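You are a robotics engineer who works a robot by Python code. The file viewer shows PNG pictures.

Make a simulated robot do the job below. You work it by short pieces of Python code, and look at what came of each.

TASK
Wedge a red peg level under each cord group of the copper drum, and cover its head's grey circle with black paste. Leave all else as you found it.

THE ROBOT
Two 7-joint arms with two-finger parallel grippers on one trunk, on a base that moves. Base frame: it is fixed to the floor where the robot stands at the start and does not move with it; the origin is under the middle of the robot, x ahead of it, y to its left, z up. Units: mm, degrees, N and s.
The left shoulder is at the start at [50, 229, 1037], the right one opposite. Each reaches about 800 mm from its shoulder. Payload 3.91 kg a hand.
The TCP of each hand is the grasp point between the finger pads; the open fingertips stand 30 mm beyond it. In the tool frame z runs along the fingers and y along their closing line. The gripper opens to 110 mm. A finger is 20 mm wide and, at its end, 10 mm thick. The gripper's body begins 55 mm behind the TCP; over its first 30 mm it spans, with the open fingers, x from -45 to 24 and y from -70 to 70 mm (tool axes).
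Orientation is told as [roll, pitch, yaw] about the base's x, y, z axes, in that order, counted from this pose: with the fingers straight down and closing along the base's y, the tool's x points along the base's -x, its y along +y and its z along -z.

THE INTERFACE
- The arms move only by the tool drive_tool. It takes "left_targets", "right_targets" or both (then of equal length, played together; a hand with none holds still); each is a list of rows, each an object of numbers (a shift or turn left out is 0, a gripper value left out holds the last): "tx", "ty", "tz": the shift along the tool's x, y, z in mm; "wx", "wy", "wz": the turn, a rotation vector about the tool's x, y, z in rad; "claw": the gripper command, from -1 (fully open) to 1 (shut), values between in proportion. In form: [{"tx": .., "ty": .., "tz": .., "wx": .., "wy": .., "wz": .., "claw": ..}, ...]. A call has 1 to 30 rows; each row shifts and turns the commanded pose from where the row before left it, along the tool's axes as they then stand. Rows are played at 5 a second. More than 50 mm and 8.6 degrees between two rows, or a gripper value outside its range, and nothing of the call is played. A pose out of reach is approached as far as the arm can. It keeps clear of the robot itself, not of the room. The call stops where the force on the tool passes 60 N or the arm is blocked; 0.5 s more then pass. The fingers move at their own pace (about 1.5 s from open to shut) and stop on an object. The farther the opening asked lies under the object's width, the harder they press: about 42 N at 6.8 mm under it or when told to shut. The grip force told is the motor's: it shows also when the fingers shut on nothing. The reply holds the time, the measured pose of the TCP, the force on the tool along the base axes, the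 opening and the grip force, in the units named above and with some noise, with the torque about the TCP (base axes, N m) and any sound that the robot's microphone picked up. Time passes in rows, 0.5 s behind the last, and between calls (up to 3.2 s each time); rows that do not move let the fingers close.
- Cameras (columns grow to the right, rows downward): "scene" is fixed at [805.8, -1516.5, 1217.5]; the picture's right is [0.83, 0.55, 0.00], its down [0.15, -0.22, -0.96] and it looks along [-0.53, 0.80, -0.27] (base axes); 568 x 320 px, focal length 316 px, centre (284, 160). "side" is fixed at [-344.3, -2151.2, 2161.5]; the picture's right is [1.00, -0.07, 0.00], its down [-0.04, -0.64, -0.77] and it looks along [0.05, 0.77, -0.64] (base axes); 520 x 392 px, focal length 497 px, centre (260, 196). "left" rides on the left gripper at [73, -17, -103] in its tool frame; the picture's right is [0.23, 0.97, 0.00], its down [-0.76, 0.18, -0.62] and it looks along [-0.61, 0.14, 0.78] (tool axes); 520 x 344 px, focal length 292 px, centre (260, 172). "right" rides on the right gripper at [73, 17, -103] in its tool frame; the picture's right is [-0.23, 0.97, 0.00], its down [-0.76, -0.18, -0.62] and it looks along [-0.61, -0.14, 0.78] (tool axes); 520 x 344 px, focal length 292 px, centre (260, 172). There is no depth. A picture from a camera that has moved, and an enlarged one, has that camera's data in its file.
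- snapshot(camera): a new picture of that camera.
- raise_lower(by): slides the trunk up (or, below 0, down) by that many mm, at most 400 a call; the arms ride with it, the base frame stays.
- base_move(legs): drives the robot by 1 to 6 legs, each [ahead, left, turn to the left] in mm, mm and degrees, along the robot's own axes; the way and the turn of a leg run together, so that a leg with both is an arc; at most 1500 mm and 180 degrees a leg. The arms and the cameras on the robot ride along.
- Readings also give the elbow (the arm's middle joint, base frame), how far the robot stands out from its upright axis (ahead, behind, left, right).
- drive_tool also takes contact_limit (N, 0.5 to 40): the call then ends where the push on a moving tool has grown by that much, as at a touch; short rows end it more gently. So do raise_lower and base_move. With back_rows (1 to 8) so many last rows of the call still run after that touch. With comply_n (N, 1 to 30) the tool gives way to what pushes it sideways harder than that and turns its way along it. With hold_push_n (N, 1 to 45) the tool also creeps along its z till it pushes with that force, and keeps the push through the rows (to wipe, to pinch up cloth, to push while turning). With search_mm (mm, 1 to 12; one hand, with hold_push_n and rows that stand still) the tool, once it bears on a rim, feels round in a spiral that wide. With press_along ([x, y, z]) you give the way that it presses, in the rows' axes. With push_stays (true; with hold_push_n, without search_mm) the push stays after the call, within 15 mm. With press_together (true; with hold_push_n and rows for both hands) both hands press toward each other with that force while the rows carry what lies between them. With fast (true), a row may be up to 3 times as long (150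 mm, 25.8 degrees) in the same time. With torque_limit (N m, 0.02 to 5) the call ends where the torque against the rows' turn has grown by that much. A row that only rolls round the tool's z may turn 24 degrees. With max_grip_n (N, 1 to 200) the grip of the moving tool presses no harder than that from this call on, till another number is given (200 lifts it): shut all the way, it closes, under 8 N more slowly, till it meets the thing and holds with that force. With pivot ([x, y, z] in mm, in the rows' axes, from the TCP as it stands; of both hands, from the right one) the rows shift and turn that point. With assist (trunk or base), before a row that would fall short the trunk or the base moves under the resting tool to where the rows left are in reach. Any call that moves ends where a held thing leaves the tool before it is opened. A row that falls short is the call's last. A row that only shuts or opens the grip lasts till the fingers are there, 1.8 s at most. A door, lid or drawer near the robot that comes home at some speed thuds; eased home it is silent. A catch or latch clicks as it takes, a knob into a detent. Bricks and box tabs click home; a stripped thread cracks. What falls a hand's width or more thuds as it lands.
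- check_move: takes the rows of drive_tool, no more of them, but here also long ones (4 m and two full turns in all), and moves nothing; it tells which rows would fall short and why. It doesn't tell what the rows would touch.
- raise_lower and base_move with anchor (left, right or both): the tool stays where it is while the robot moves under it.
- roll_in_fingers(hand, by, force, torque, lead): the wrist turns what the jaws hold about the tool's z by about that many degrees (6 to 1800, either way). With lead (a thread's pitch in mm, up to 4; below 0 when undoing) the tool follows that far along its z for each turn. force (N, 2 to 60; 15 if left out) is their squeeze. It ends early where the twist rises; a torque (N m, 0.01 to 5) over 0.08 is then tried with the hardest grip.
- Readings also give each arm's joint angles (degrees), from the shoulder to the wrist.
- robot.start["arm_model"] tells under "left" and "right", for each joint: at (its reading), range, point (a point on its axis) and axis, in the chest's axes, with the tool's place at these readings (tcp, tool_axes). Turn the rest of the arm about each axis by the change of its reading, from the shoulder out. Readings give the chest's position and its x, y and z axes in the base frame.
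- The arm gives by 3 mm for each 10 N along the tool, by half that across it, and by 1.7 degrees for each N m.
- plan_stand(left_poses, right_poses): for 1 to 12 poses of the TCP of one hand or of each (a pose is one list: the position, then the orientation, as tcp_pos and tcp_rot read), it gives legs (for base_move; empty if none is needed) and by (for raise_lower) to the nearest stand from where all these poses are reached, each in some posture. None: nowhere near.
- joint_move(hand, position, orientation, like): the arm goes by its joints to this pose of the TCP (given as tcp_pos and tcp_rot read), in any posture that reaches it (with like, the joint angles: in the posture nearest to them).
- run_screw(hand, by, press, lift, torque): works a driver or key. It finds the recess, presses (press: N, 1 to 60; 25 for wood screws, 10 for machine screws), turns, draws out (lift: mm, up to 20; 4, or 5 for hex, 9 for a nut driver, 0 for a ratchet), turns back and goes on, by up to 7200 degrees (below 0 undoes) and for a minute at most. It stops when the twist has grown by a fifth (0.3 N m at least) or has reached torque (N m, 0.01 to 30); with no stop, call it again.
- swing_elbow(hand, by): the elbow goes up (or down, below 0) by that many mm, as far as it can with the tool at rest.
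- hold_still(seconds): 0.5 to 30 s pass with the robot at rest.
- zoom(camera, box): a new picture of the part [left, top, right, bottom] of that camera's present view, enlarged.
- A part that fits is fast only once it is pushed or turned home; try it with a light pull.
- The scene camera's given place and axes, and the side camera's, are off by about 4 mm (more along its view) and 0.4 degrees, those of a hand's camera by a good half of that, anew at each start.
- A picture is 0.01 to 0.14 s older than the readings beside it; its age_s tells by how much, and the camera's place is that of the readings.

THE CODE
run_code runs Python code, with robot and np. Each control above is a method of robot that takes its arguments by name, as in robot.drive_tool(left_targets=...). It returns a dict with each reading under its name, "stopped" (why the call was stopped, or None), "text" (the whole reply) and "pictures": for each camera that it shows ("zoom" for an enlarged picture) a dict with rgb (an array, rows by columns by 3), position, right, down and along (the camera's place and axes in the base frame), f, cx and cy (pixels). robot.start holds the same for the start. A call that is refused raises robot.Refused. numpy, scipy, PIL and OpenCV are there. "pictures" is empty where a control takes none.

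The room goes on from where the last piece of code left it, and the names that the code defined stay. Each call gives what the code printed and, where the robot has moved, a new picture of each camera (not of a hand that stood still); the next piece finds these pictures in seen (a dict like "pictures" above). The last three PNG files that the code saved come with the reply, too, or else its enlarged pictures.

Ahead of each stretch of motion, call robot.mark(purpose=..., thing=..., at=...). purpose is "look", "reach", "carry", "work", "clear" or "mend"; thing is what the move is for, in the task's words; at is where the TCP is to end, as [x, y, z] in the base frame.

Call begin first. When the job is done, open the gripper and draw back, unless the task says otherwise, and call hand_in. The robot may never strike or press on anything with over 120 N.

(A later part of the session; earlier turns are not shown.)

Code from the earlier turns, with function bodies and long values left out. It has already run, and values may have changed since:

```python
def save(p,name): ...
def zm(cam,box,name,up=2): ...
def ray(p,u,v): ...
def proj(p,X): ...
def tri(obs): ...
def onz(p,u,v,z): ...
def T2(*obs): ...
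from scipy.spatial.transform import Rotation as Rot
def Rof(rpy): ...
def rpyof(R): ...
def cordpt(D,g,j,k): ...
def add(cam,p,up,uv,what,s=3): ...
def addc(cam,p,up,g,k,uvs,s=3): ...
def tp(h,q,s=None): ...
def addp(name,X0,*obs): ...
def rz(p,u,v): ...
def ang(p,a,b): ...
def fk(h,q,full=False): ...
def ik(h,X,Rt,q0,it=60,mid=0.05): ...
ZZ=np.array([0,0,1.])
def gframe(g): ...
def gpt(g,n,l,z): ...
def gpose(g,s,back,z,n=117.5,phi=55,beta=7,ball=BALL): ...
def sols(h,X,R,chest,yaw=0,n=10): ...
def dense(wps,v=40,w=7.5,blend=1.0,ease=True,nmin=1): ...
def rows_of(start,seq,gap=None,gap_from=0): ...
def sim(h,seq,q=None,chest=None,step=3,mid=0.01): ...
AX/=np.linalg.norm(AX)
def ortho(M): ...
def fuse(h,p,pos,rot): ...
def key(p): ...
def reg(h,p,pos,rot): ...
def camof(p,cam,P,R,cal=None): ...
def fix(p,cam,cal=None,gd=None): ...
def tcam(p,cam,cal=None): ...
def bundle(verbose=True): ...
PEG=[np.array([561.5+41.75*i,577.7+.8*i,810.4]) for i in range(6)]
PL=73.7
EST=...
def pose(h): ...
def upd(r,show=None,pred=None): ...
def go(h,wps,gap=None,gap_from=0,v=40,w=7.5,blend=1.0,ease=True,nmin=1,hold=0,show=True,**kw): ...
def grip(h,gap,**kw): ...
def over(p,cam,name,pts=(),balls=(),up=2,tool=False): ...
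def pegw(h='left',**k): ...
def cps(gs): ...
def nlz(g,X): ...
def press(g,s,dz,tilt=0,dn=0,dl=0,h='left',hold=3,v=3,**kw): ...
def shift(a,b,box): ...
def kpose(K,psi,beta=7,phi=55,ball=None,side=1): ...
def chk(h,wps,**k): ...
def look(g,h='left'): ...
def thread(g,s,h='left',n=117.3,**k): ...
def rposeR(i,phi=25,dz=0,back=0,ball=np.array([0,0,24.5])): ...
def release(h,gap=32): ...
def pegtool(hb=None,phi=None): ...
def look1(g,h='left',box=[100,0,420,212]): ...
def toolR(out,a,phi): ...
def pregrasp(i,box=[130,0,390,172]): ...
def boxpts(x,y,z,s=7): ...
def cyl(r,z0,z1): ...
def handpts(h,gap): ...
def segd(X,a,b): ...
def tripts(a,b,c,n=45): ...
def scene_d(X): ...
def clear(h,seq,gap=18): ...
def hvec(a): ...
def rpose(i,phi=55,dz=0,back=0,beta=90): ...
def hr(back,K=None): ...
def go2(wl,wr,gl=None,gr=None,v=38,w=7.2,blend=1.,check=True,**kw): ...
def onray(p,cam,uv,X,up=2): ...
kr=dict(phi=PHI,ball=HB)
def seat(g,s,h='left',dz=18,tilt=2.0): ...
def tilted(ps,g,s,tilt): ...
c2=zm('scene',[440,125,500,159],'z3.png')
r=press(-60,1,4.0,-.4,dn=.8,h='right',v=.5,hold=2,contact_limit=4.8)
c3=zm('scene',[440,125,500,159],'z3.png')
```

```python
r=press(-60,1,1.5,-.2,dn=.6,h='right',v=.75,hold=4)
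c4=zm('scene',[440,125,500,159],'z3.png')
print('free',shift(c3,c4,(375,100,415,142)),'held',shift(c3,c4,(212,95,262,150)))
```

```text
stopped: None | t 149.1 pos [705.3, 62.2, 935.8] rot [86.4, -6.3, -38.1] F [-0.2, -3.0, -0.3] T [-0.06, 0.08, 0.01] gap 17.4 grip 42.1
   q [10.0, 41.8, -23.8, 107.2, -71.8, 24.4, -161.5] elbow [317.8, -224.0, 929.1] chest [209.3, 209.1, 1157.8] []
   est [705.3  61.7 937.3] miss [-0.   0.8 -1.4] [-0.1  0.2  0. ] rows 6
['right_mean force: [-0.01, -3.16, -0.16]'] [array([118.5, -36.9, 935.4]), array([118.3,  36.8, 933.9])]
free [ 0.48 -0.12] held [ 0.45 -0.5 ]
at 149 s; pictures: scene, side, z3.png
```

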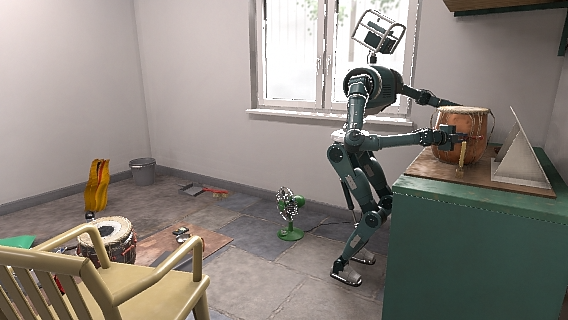

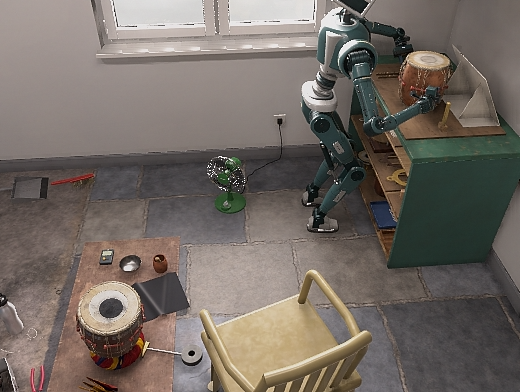

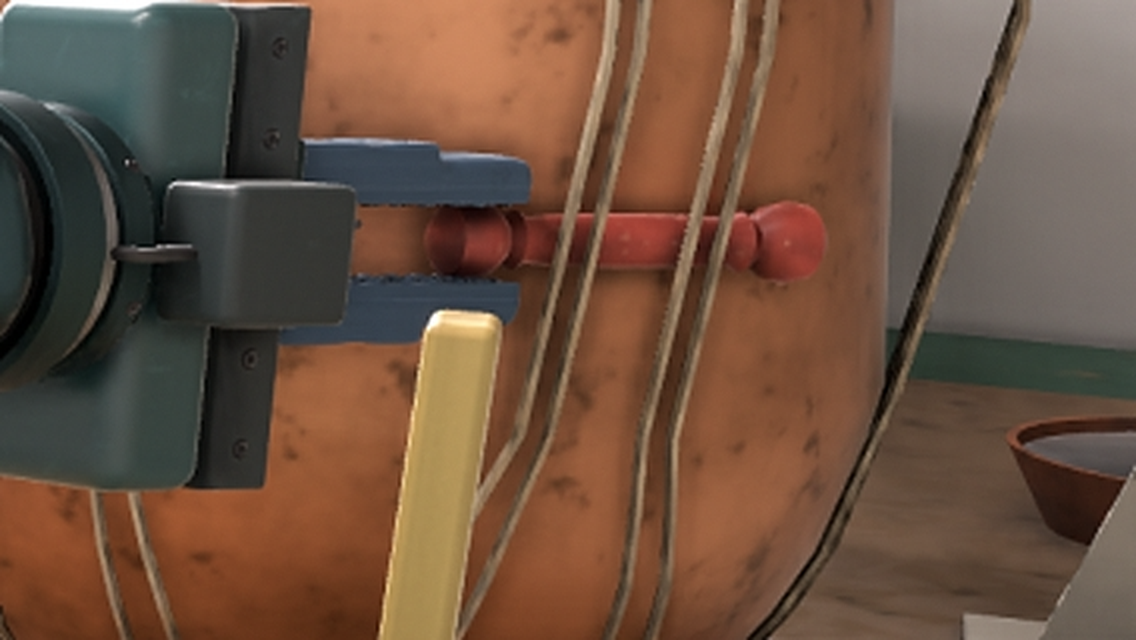

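```python
r=press(-60,1,-21,3.6,h='right',v=4,hold=2)
r=press(-60,1,14.5,-2.6,h='right',v=6,hold=2)
r=release('right')
c5=zm('scene',[440,125,500,159],'z3.png')
print('vs pressed: free',shift(c2,c5,(375,100,415,142)))
```

```text
stopped: None | t 150.8 pos [704.7, 61.6, 934.7] rot [86.2, -5.6, -38.5] F [-2.2, -2.5, 19.5] T [0.75, -0.79, -0.04] gap 17.7 grip 41.8
   q [10.2, 41.7, -24.1, 106.7, -71.6, 24.3, -161.1] elbow [322.4, -219.0, 927.2] chest [208.1, 209.9, 1159.2] []
   est [705.1  61.6 934.5] miss [-0.4 -0.2 14.4] [ 2.1 -2.5 -0.3] rows 7
['right_mean force: [-1.48, -2.24, 20.12]'] [array([118.6, -37. , 932.5]), array([118.8,  36.6, 930.5])]
stopped: None | t 151.6 pos [704.8, 61.7, 935.0] rot [86.2, -6.0, -38.2] F [-0.8, -3.2, 2.9] T [0.12, -0.18, -0.11] gap 17.7 grip 42.4
   q [10.2, 41.8, -24.1, 107.0, -72.1, 24.2, -160.9] elbow [319.1, -220.3, 929.5] chest [208.9, 208.1, 1157.9] []
   est [705.1  61.7 934.7] miss [  0.    0.1 -11.6] [-1.6  2.   0.2] rows 4
['right_mean force: [-0.7, -4.01, 1.65]'] [array([118.5, -37.1, 932.7]), array([118.4,  36.6, 930.8])]
stopped: None | t 152.5 pos [705.1, 62.4, 934.0] rot [85.7, -5.8, -38.2] F [-0.4, 0.3, 0.0] T [0.0, 0.03, -0.01] gap 32.2 grip 0.0
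   q [10.2, 42.3, -24.2, 107.1, -72.3, 24.2, -160.2] elbow [318.2, -221.5, 930.1] chest [209.1, 208.6, 1158.1] []
vs pressed: free [0.5  0.58]
at 152 s; pictures: scene, right, side, z3.png
```

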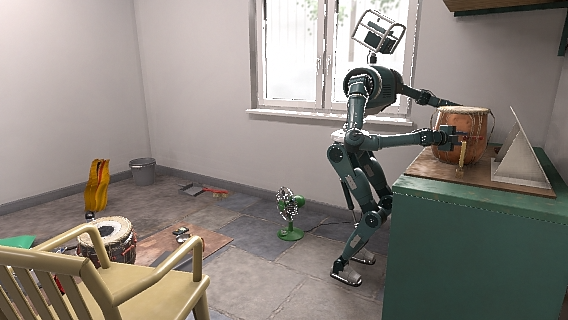

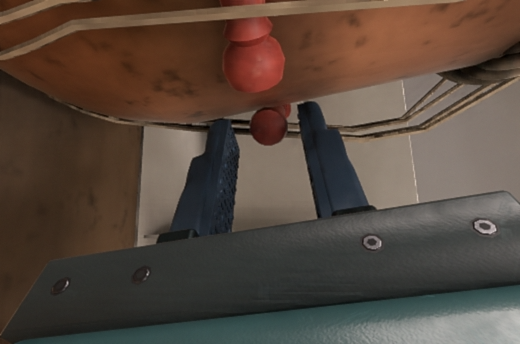

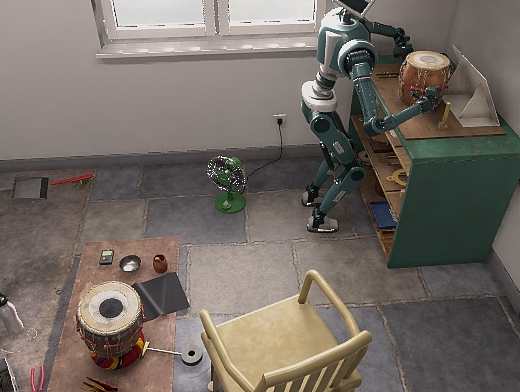

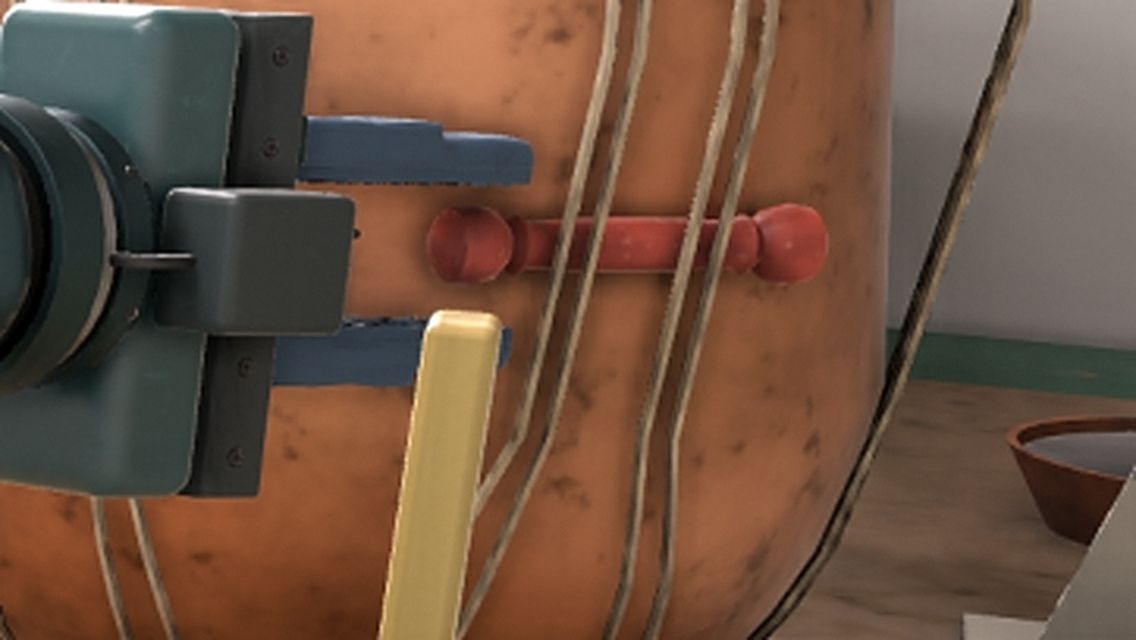

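```python
BALL=np.array([0,0,24.5]);PHI=50
robot.mark(purpose='reach',thing='red peg',at=rpose(4,50,beta=80)[0].round().tolist())
r=go('left',[rpose(4,50,beta=80)],v=14,nmin=4)
P,R=pose('left');hb=R.T@(PEG[4]-P);print('knob in tool',hb,R.T@AX)
assert abs(hb[1])<2.5 and 20<hb[2]<26.8 and -4<hb[0]<4
r=grip('left',0);P,R=pose('left');HB=(R.T@(PEG[4]-P))*[1,0,1];print(HB)
assert 16<r['left_finger_gap']<19
KL=np.array([715,220,1140.]);aR=hvec(75);KR=KL-PL*aR;kl=dict(phi=50,ball=HB)
def hr(back,K=None): 
    p,Q=kpose(KR if K is None else K,75,beta=0,phi=66,ball=np.array([0,0,23.5]),side=-1);return p-back*Q[:,2],Q
Pr,Rr=pose('right')
wl=[(P+[0,0,55],R),kpose([726,460,1060],-96,beta=42,**kl),kpose([722,345,1140],-102,beta=12,**kl),kpose(KL,-105,beta=0,**kl)]
wr=[(Pr-45*Rr[:,2],Rr),(Pr-55*Rr[:,2]+[0,0,170],hr(0)[1]),hr(60),hr(28)]
clear('left',dense([pose('left')]+wl,v=20)[2:]);clear('right',dense([pose('right')]+wr,v=20,blend=1.6),32)
print('peg clearance',min(min(v.min() for v in scene_d(np.array([p+Q@x for x in pegtool()])).values()) for p,Q in dense([pose('left')]+wl)[2:]))
```

```text
stopped: None | t 153.7 pos [727.4, 598.5, 825.1] rot [-15.2, 48.9, 79.7] F [0.1, -0.3, 0.3] T [-0.01, 0.04, 0.02] gap 32.5 grip 0.0
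   q [55.0, 52.7, -68.1, 44.9, 132.2, -78.6, 61.6] elbow [425.8, 675.5, 1048.8] chest [209.1, 208.5, 1158.1] []
   est [726.8 599.3 825.5] miss [ 0.2 -0.3 -0.5] [0.1 0.1 0.1] rows 4
knob in tool [ 0.2   0.11 23.92] [0.64 0.   0.76]
stopped: None | t 154.4 pos [727.4, 598.6, 825.1] rot [-15.2, 48.9, 79.7] F [-0.4, 0.3, 0.3] T [0.02, -0.01, 0.0] gap 17.5 grip 41.8
   q [55.0, 52.7, -68.2, 44.9, 132.2, -78.5, 61.6] elbow [425.5, 672.9, 1045.7] chest [209.1, 208.5, 1158.1] []
[ 0.27  0.   23.74]
clear left 27 {('body', 'shell'): (20.0, 26), ('body', 'cord'): (18.8, 26)}
clear right 18 {('finger', 'shell'): (10.3, 0), ('finger', 'cord'): (16.7, 0), ('finger', 'peg'): (6.7, 0)}
peg clearance 50.87817884873745
at 154 s; pictures: scene, left, side
```

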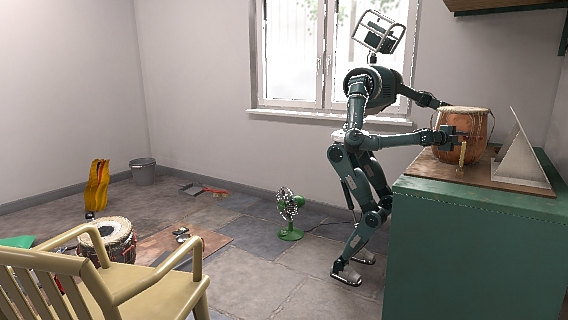

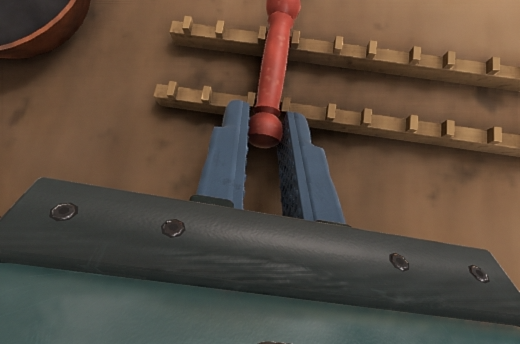

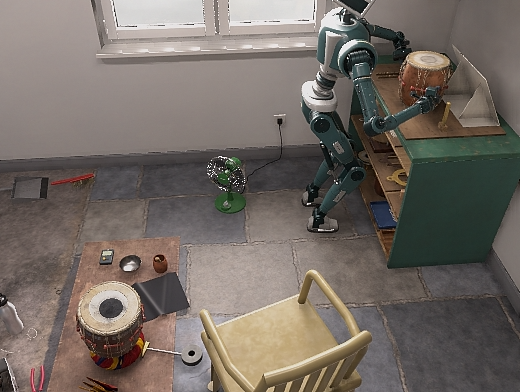

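```python
robot.mark(purpose='carry',thing='red peg',at=wl[-1][0].round().tolist())
r=go2(wl,wr,gr=34,blend=.6)
a=zm('right',[130,0,390,172],'z1.png',2);over(a,'right','z1.png',balls=pegw('left'))
b=zm('scene',[410,65,504,118],'z2.png');over(b,'scene','z2.png',balls=pegw('left'))
REF5=zm('scene',[415,110,509,163],'z3.png')
```

```text
every row is in reach
stopped: None | t 158.3 pos [704.0, 242.9, 1142.3] rot [-90.2, 0.1, 25.2] F [0.3, 0.1, -0.2] T [0.02, 0.02, -0.05] gap 17.5 grip 42.2
   q [70.4, 49.9, -69.7, 114.0, 103.3, -10.0, 67.7] elbow [462.5, 661.8, 1092.4] chest [209.4, 208.2, 1159.4] []
stopped: None | t 158.3 pos [663.1, 107.8, 1140.9] rot [90.1, -0.2, -38.7] F [0.1, 0.2, -0.4] T [0.0, 0.01, -0.02] gap 32.2 grip 0.0
   q [36.9, 54.1, -32.6, 131.5, -123.2, 26.3, -74.6] elbow [387.7, -266.2, 1015.0] chest [209.4, 208.2, 1159.4] []
left miss [-1.5  0.5  1.5] [-0.2 -0.   0.2] 17
right miss [-0.1 -0.8  0.8] [-0.1 -0.2  0.3] 17
at 158 s; pictures: scene, right, left, side, z1.png, z2.png, z3.png
```

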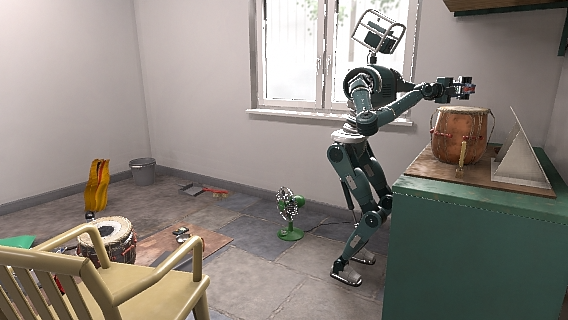

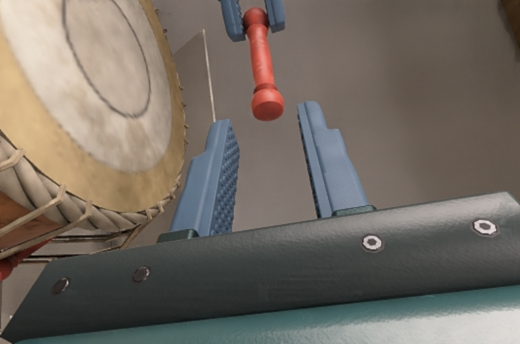

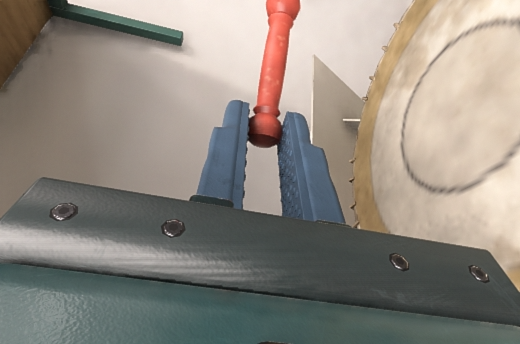

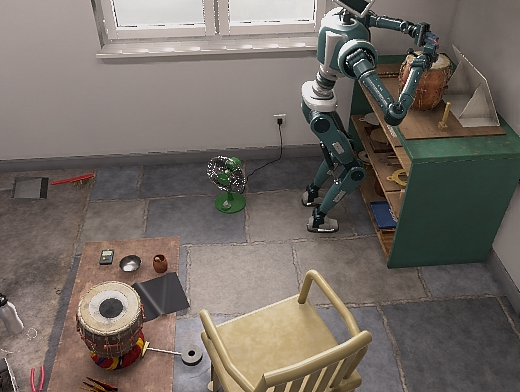

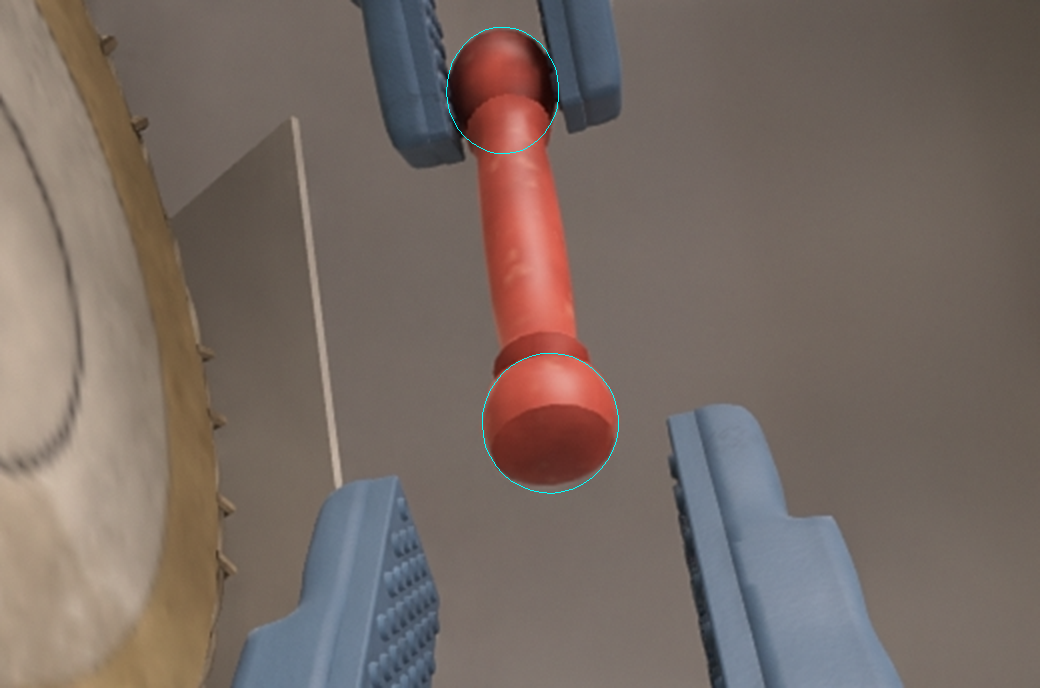

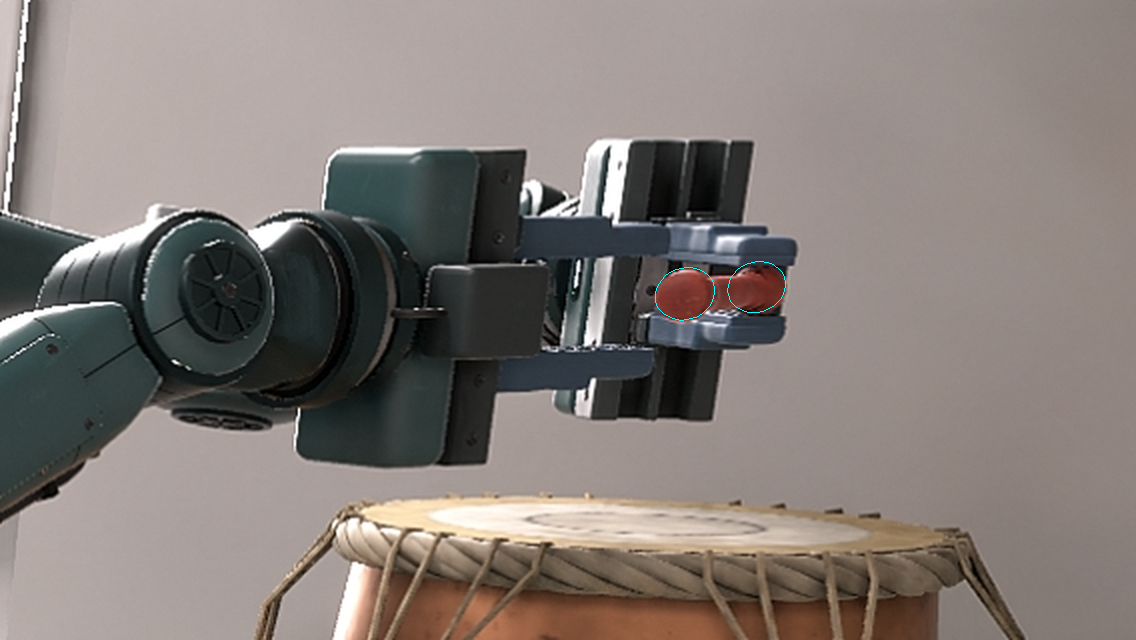

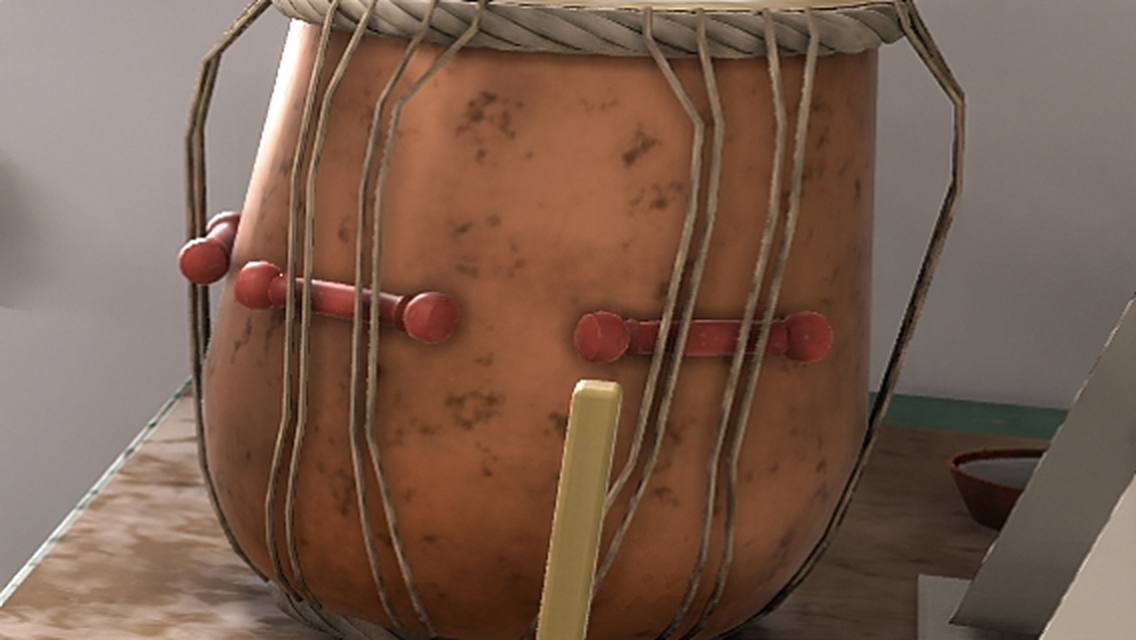

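```python
Kl,Kr=pegw('left');psi=np.degrees(np.arctan2(*(Kr-Kl)[[1,0]]));print(Kl,Kr,psi)
HB0=np.array([3.7,0,24.5]);k0=dict(phi=94,ball=HB0)
arc=[kpose(Kl,psi,beta=0,phi=72,ball=(HB+HB0)/2),kpose(Kl,psi,beta=0,side=-1,**k0)]
nxt=[kpose(Kl+25*aR,psi,beta=0,side=-1,**k0),gpose(0,-1,135,1140,n=122,beta=3,**k0),gpose(0,-1,135,1015,n=122,**k0),gpose(0,-1,115,997,n=117.6,**k0)]
assert chk('left',arc+nxt+[gpose(0,-1,37,997,**k0),gpose(0,-1,37,912,**k0)])
robot.mark(purpose='reach',thing='red peg',at=hr(0,Kr)[0].round().tolist())
r=go('right',[hr(0,Kr)],v=14,nmin=4)
P,R=pose('right');hb=R.T@(Kr-P);print(hb);assert abs(hb[1])<2 and 19<hb[2]<26.5 and abs(hb[0])<4
r=grip('right',0);assert 16<r['right_finger_gap']<19
r=grip('left',30)
robot.mark(purpose='reach',thing='red peg',at=arc[-1][0].round().tolist())
r=go('left',arc,w=7.2,blend=0)
P,R=pose('left');print(R.T@(Kl-P),R.T@(Kr-Kl)/PL)
a=zm('left',[130,20,390,192],'z1.png',2);over(a,'left','z1.png',balls=pegtool(HB0,94),tool=True)
a2=zm('right',[130,0,390,172],'z2.png',2);over(a2,'right','z2.png',balls=[Kl,Kr])
```

```text
[ 713.56  220.56 1141.58] [ 694.74  149.31 1141.87] -104.79937554978233
check: every row is in reach
stopped: None | t 159.6 pos [680.7, 131.5, 1141.4] rot [89.8, -0.1, -39.0] F [-0.1, 0.6, -0.6] T [-0.03, 0.02, -0.01] gap 32.2 grip 0.0
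   q [40.3, 46.8, -34.8, 128.3, -127.7, 31.1, -73.5] elbow [412.8, -239.6, 1000.4] chest [209.4, 208.1, 1159.4] []
   est [ 680.3  131.1 1141.4] miss [ 0.3  0.1 -0.4] [-0.3  0.1 -0.1] rows 4
[ 0.24  0.53 23.22]
stopped: None | t 160.1 pos [680.3, 131.1, 1141.3] rot [89.8, 0.3, -39.1] F [0.0, -0.9, 0.1] T [0.0, 0.0, 0.11] gap 17.3 grip 41.9
   q [40.0, 46.8, -34.6, 128.4, -127.6, 31.0, -73.2] elbow [415.3, -240.0, 997.0] chest [209.4, 208.1, 1159.4] []
stopped: None | t 160.7 pos [704.2, 243.2, 1141.9] rot [-90.2, 0.2, 25.2] F [0.1, -0.4, 0.7] T [0.0, -0.02, -0.01] gap 30.4 grip 0.0
   q [70.5, 50.0, -69.8, 114.0, 103.3, -10.0, 67.8] elbow [460.3, 662.3, 1092.0] chest [209.4, 208.1, 1159.4] []
stopped: None | t 162.8 pos [724.3, 243.3, 1141.9] rot [-90.1, -0.1, -19.0] F [0.1, -0.5, -0.1] T [0.0, -0.01, 0.03] gap 30.4 grip 0.2
   q [65.4, 23.1, -45.3, 67.9, 140.6, -80.6, 20.0] elbow [530.9, 545.7, 1053.2] chest [209.4, 208.2, 1159.4] []
   est [ 724.9  242.7 1141.8] miss [-0.1  0.2  0.2] [-0.1 -0.2 -0.2] rows 8
[ 3.51  0.15 24.66] [-0.07 -0.    1.  ]
at 163 s; pictures: scene, right, left, side, z1.png, z2.png
```

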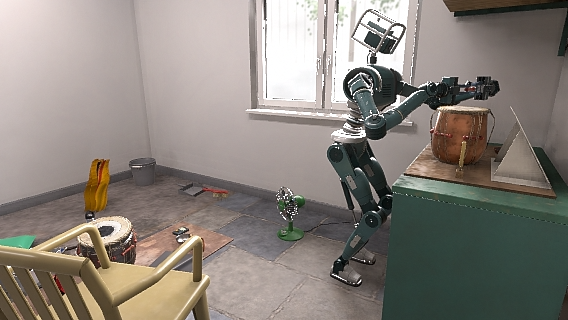

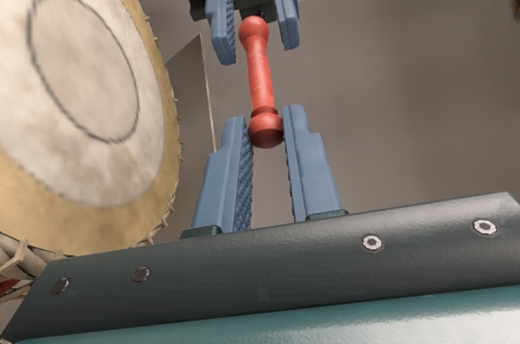

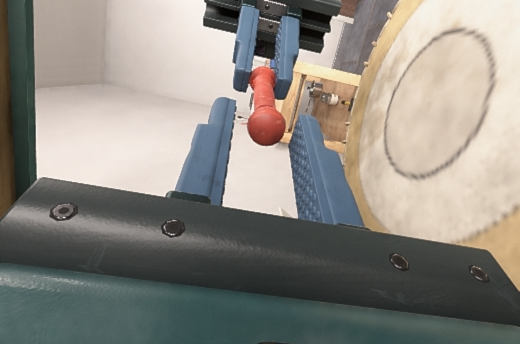

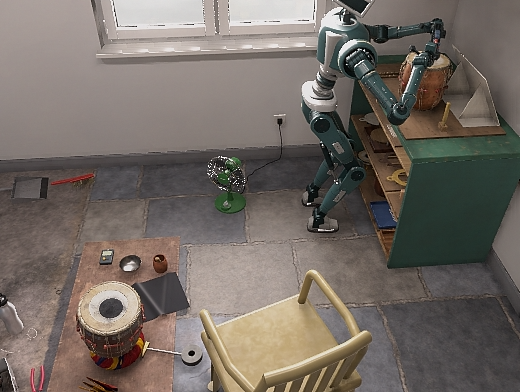

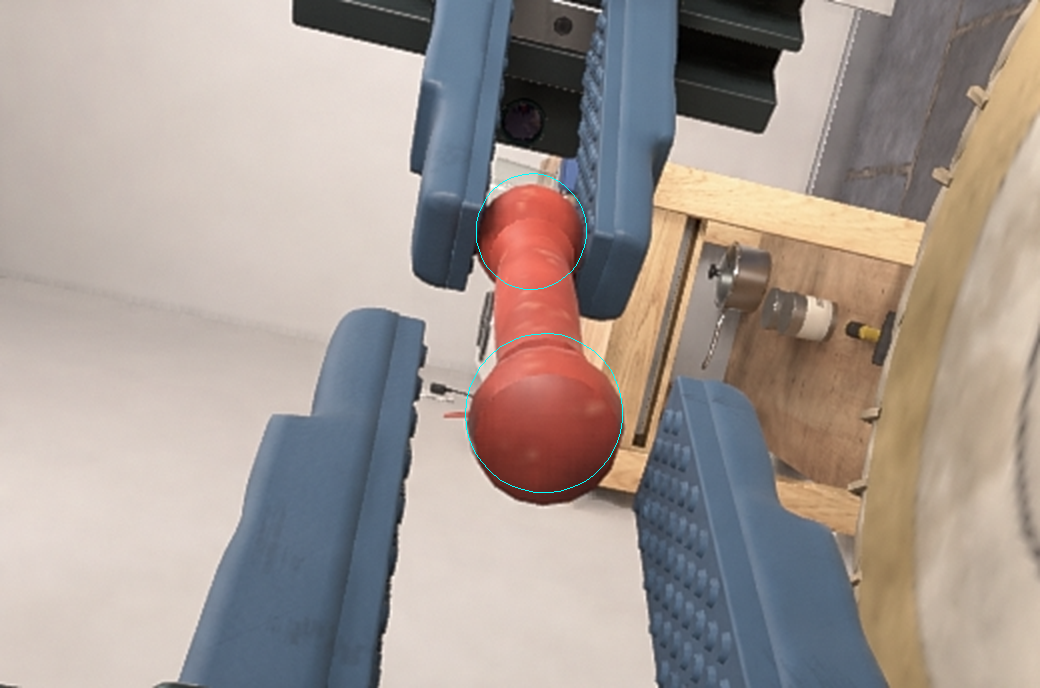

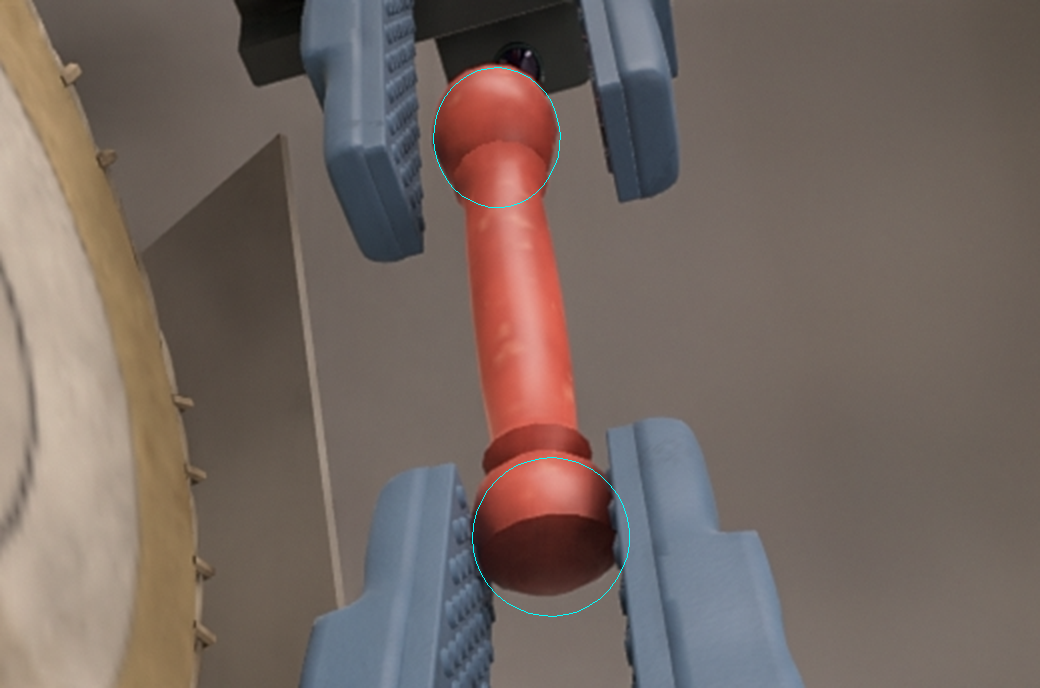

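```python
P,R=pose('left')
r=upd(robot.drive_tool(left_targets=[{'tx':-1.6},{'claw':1}]),'left',{'left':(P-1.6*R[:,0],.2),'right':(EST['right'][0],.1)})
assert 16<r['left_finger_gap']<19
r=grip('right',34)
HB=HB0.copy();PHI=94
Pr,Rr=pose('right')
wr=[(Pr-40*Rr[:,2],Rr),(np.array([600,-20,1110.]),Rr)]
sl=dense([pose('left')]+nxt,v=15,blend=1.5);clear('left',sl);clear('right',dense([pose('right')]+wr),34)
print('peg clearance',min(min(v.min() for v in scene_d(np.linspace(*[p+Q@x for x in pegtool()],6)).values()) for p,Q in sl)-9.5)
a=zm('left',[130,20,390,192],'z1.png',2);over(a,'left','z1.png',balls=pegtool(),tool=True)
```

```text
stopped: None | t 163.4 pos [726.0, 241.4, 1141.2] rot [-90.1, -0.1, -19.1] F [-0.6, 0.0, 0.4] T [0.02, -0.02, -0.01] gap 17.4 grip 42.1
   q [66.6, 23.3, -47.2, 67.1, 142.2, -80.2, 19.2] elbow [531.8, 547.8, 1054.1] chest [209.9, 208.8, 1156.8] []
stopped: None | t 164.2 pos [680.5, 131.4, 1141.6] rot [89.9, 0.5, -39.2] F [-0.4, 0.7, 0.4] T [0.0, -0.03, 0.0] gap 34.6 grip 0.0
   q [40.1, 46.7, -34.5, 128.4, -127.6, 31.1, -73.1] elbow [411.8, -238.9, 999.4] chest [209.9, 208.7, 1156.8] []
clear left 22 {('body', 'shell'): (21.7, 0), ('body', 'cord'): (20.8, 0), ('finger', 'cord'): (27.5, 21)}
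clear right 6 {}
peg clearance 10.149918388566988
at 164 s; pictures: scene, right, left, side, z1.png
```

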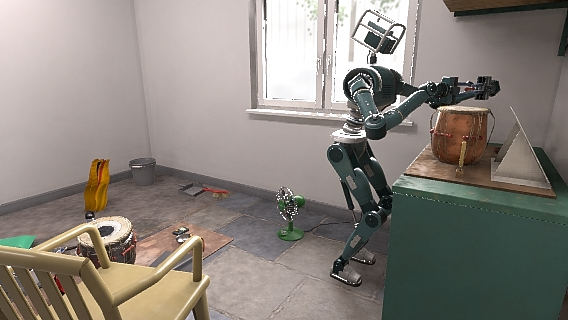

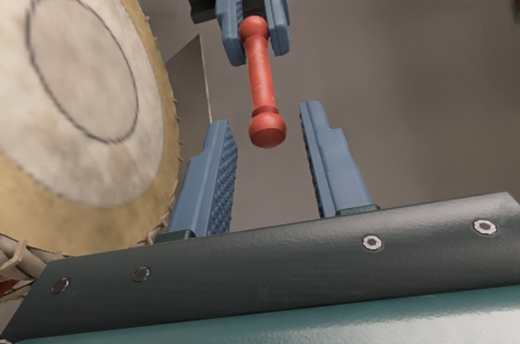

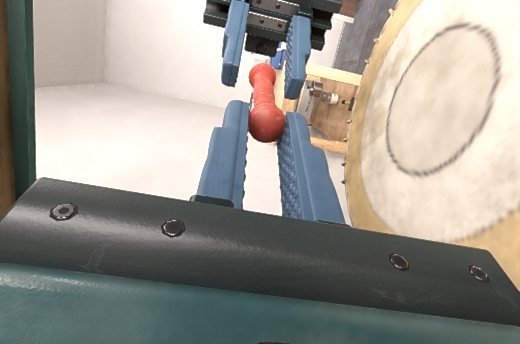

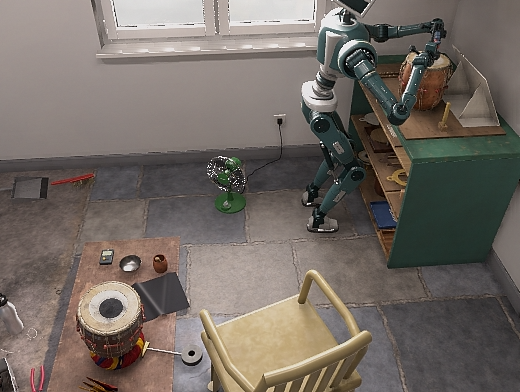

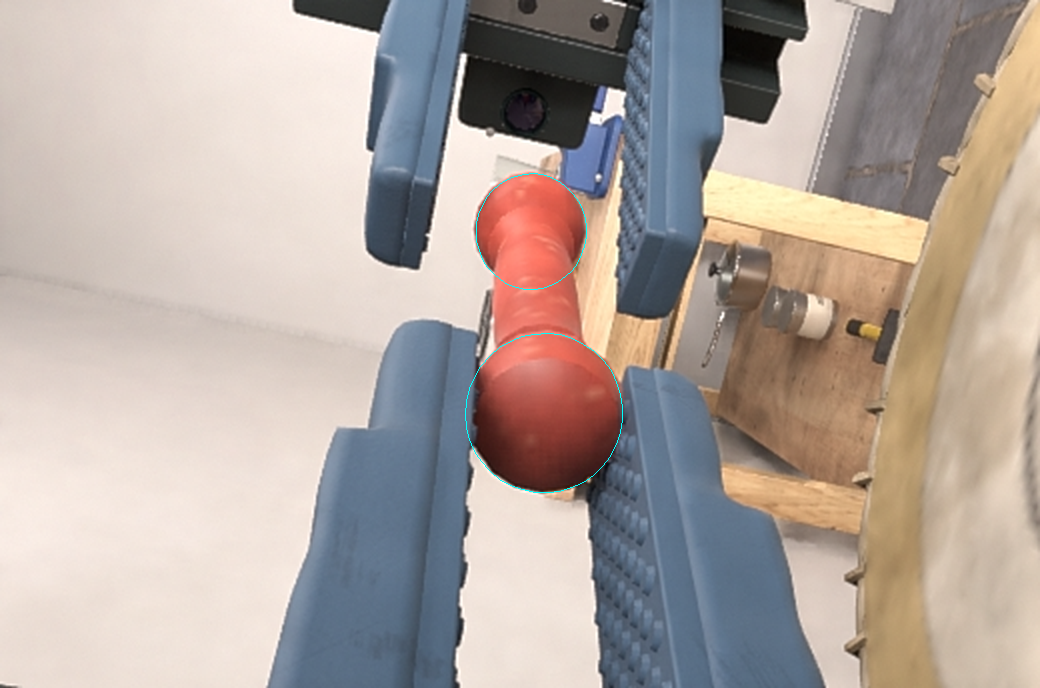

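```python
robot.mark(purpose='carry',thing='red peg',at=gpose(0,-1,37,997,**k0)[0].round().tolist())
r=go2(nxt,wr,v=28,blend=.8)
a=zm('left',[100,0,420,212],'z1.png',2);over(a,'left','z1.png',pts=cps([0,60]),balls=pegw('left'))
b=zm('scene',[440,95,534,148],'z2.png');over(b,'scene','z2.png',pts=cps([0]),balls=pegw('left'))
c=zm('side',[400,40,486,105],'z3.png');over(c,'side','z3.png',pts=cps([0]),balls=pegw('left'))
print([nlz(0,x) for x in pegw('left')]);chk('left',[gpose(0,-1,37,997,**k0),gpose(0,-1,37,910,**k0)],v=8)
```

```text
every row is in reach
stopped: None | t 167.3 pos [810.3, 346.1, 996.9] rot [-89.3, -6.7, -3.2] F [-0.2, 0.3, 0.0] T [0.0, 0.02, -0.03] gap 17.4 grip 42.1
   q [60.7, 22.5, -42.9, 37.4, 136.5, -88.6, -9.5] elbow [518.1, 545.1, 1029.8] chest [210.0, 208.7, 1157.2] []
stopped: None | t 167.3 pos [600.9, -20.7, 1109.5] rot [89.9, 0.5, -39.2] F [-1.1, 0.0, -0.2] T [-0.02, -0.03, 0.0] gap 34.6 grip 0.0
   q [49.8, 99.5, -64.5, 135.0, -139.3, -19.4, -47.8] elbow [239.0, -327.4, 1188.1] chest [210.0, 208.7, 1157.2] []
left miss [ 0.7  0.2 -0.6] [ 0.2  0.2 -0.2] 13
right miss [ 1.2 -0.7 -1. ] [-0.  0.  0.] 13
[array([118.2, 115.2, 996.4]), array([118. ,  41.5, 996.2])]
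check: every row is in reach
at 167 s; pictures: scene, right, left, side, z1.png, z2.png, z3.png
```

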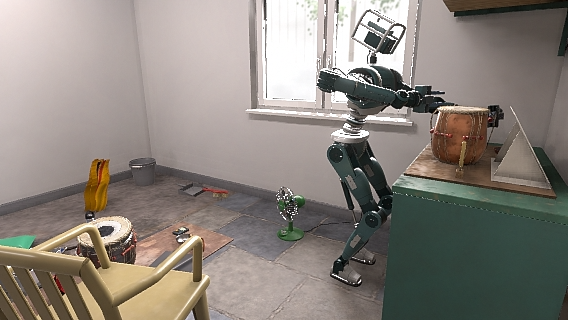

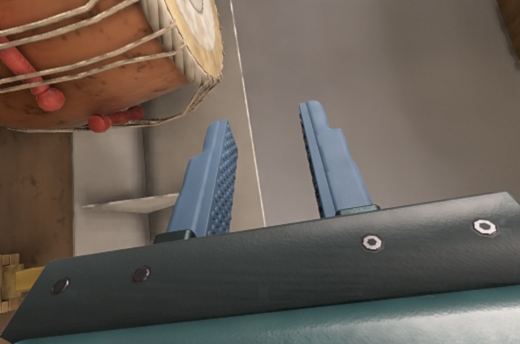

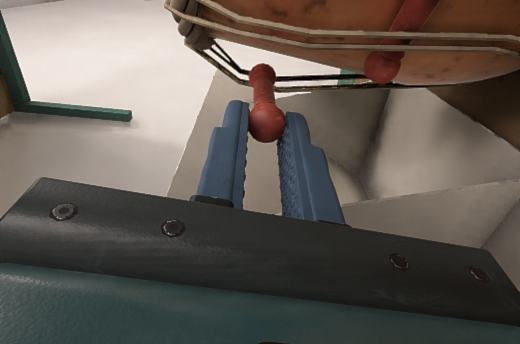

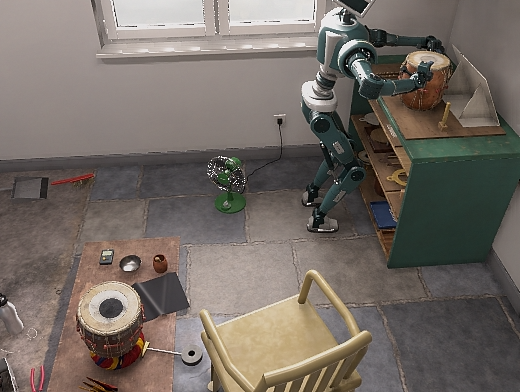

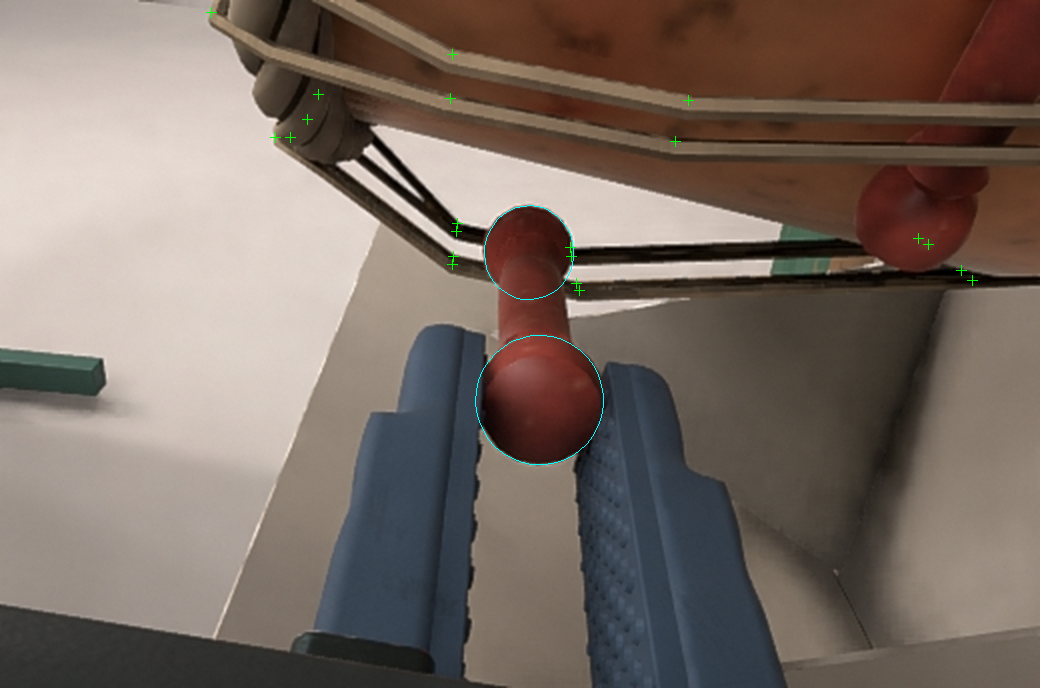

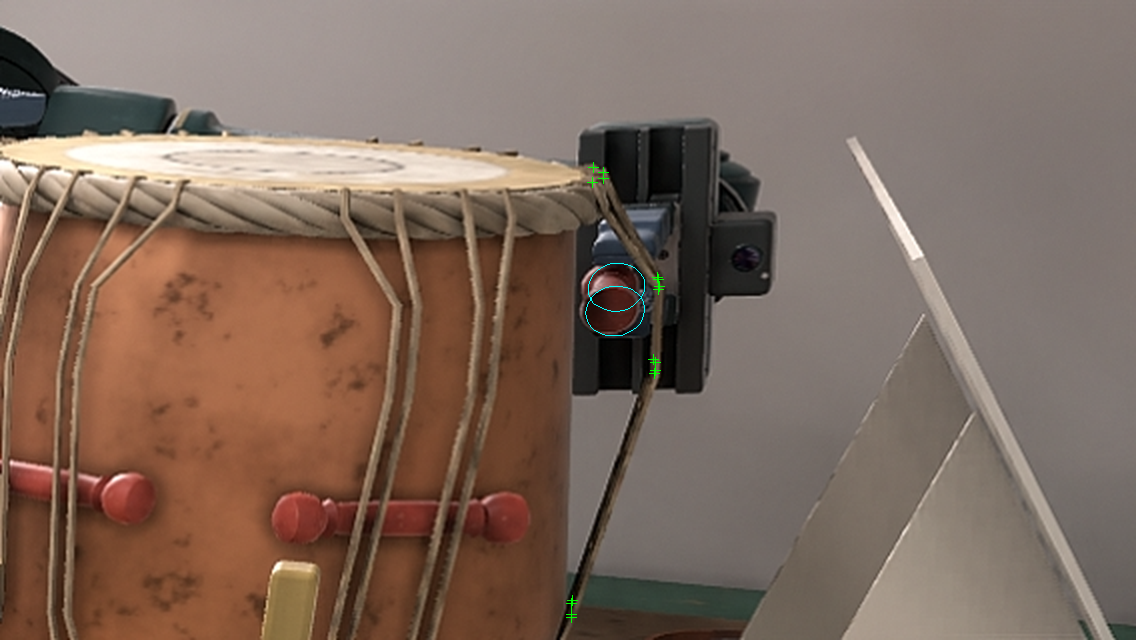

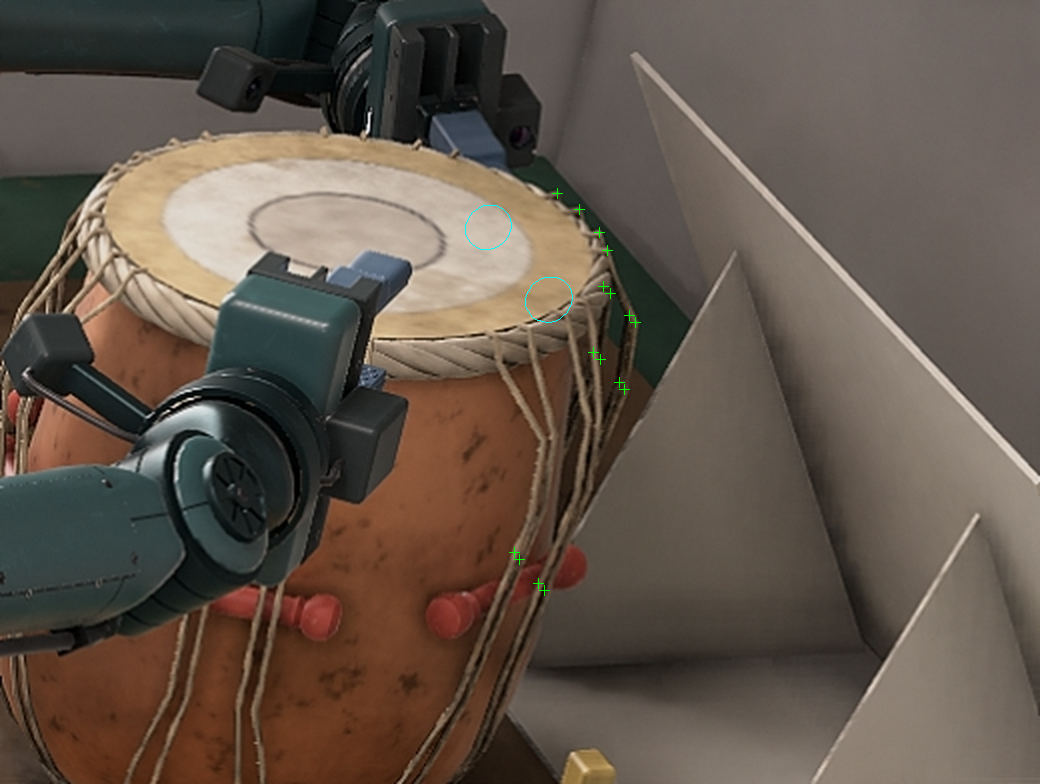

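```python
r=thread(0,-1,n=118.3,phi=94);K1=look1(0)
c0=zm('scene',[460,115,520,149],'z2.png')
c=zm('side',[400,40,486,105],'z3.png')
```

```text
stopped: stopped in row 26 (left hand): the force on the tool changed by as much as was asked; the commanded pose now lies on the row's line, as far along as the tool got | t 173.9 pos [812.0, 267.5, 935.9] rot [-89.7, -7.1, -2.4] F [4.5, 0.7, 0.1] T [0.04, 0.02, 0.01] gap 17.4 grip 42.6
   q [59.2, 11.1, -44.2, 26.7, 133.9, -84.4, -18.9] elbow [527.6, 483.5, 1014.8] chest [209.9, 208.8, 1159.1] []
   est [812.1 267.7 936.2] miss [ 0.4  0.6 13.5] [-0.1 -0.2  0.6] rows 26
[array([119.4,  37.4, 935.5]), array([120.1, -36.3, 935.7])]
at 174 s; pictures: scene, left, side, z1.png, z2.png, z3.png
```

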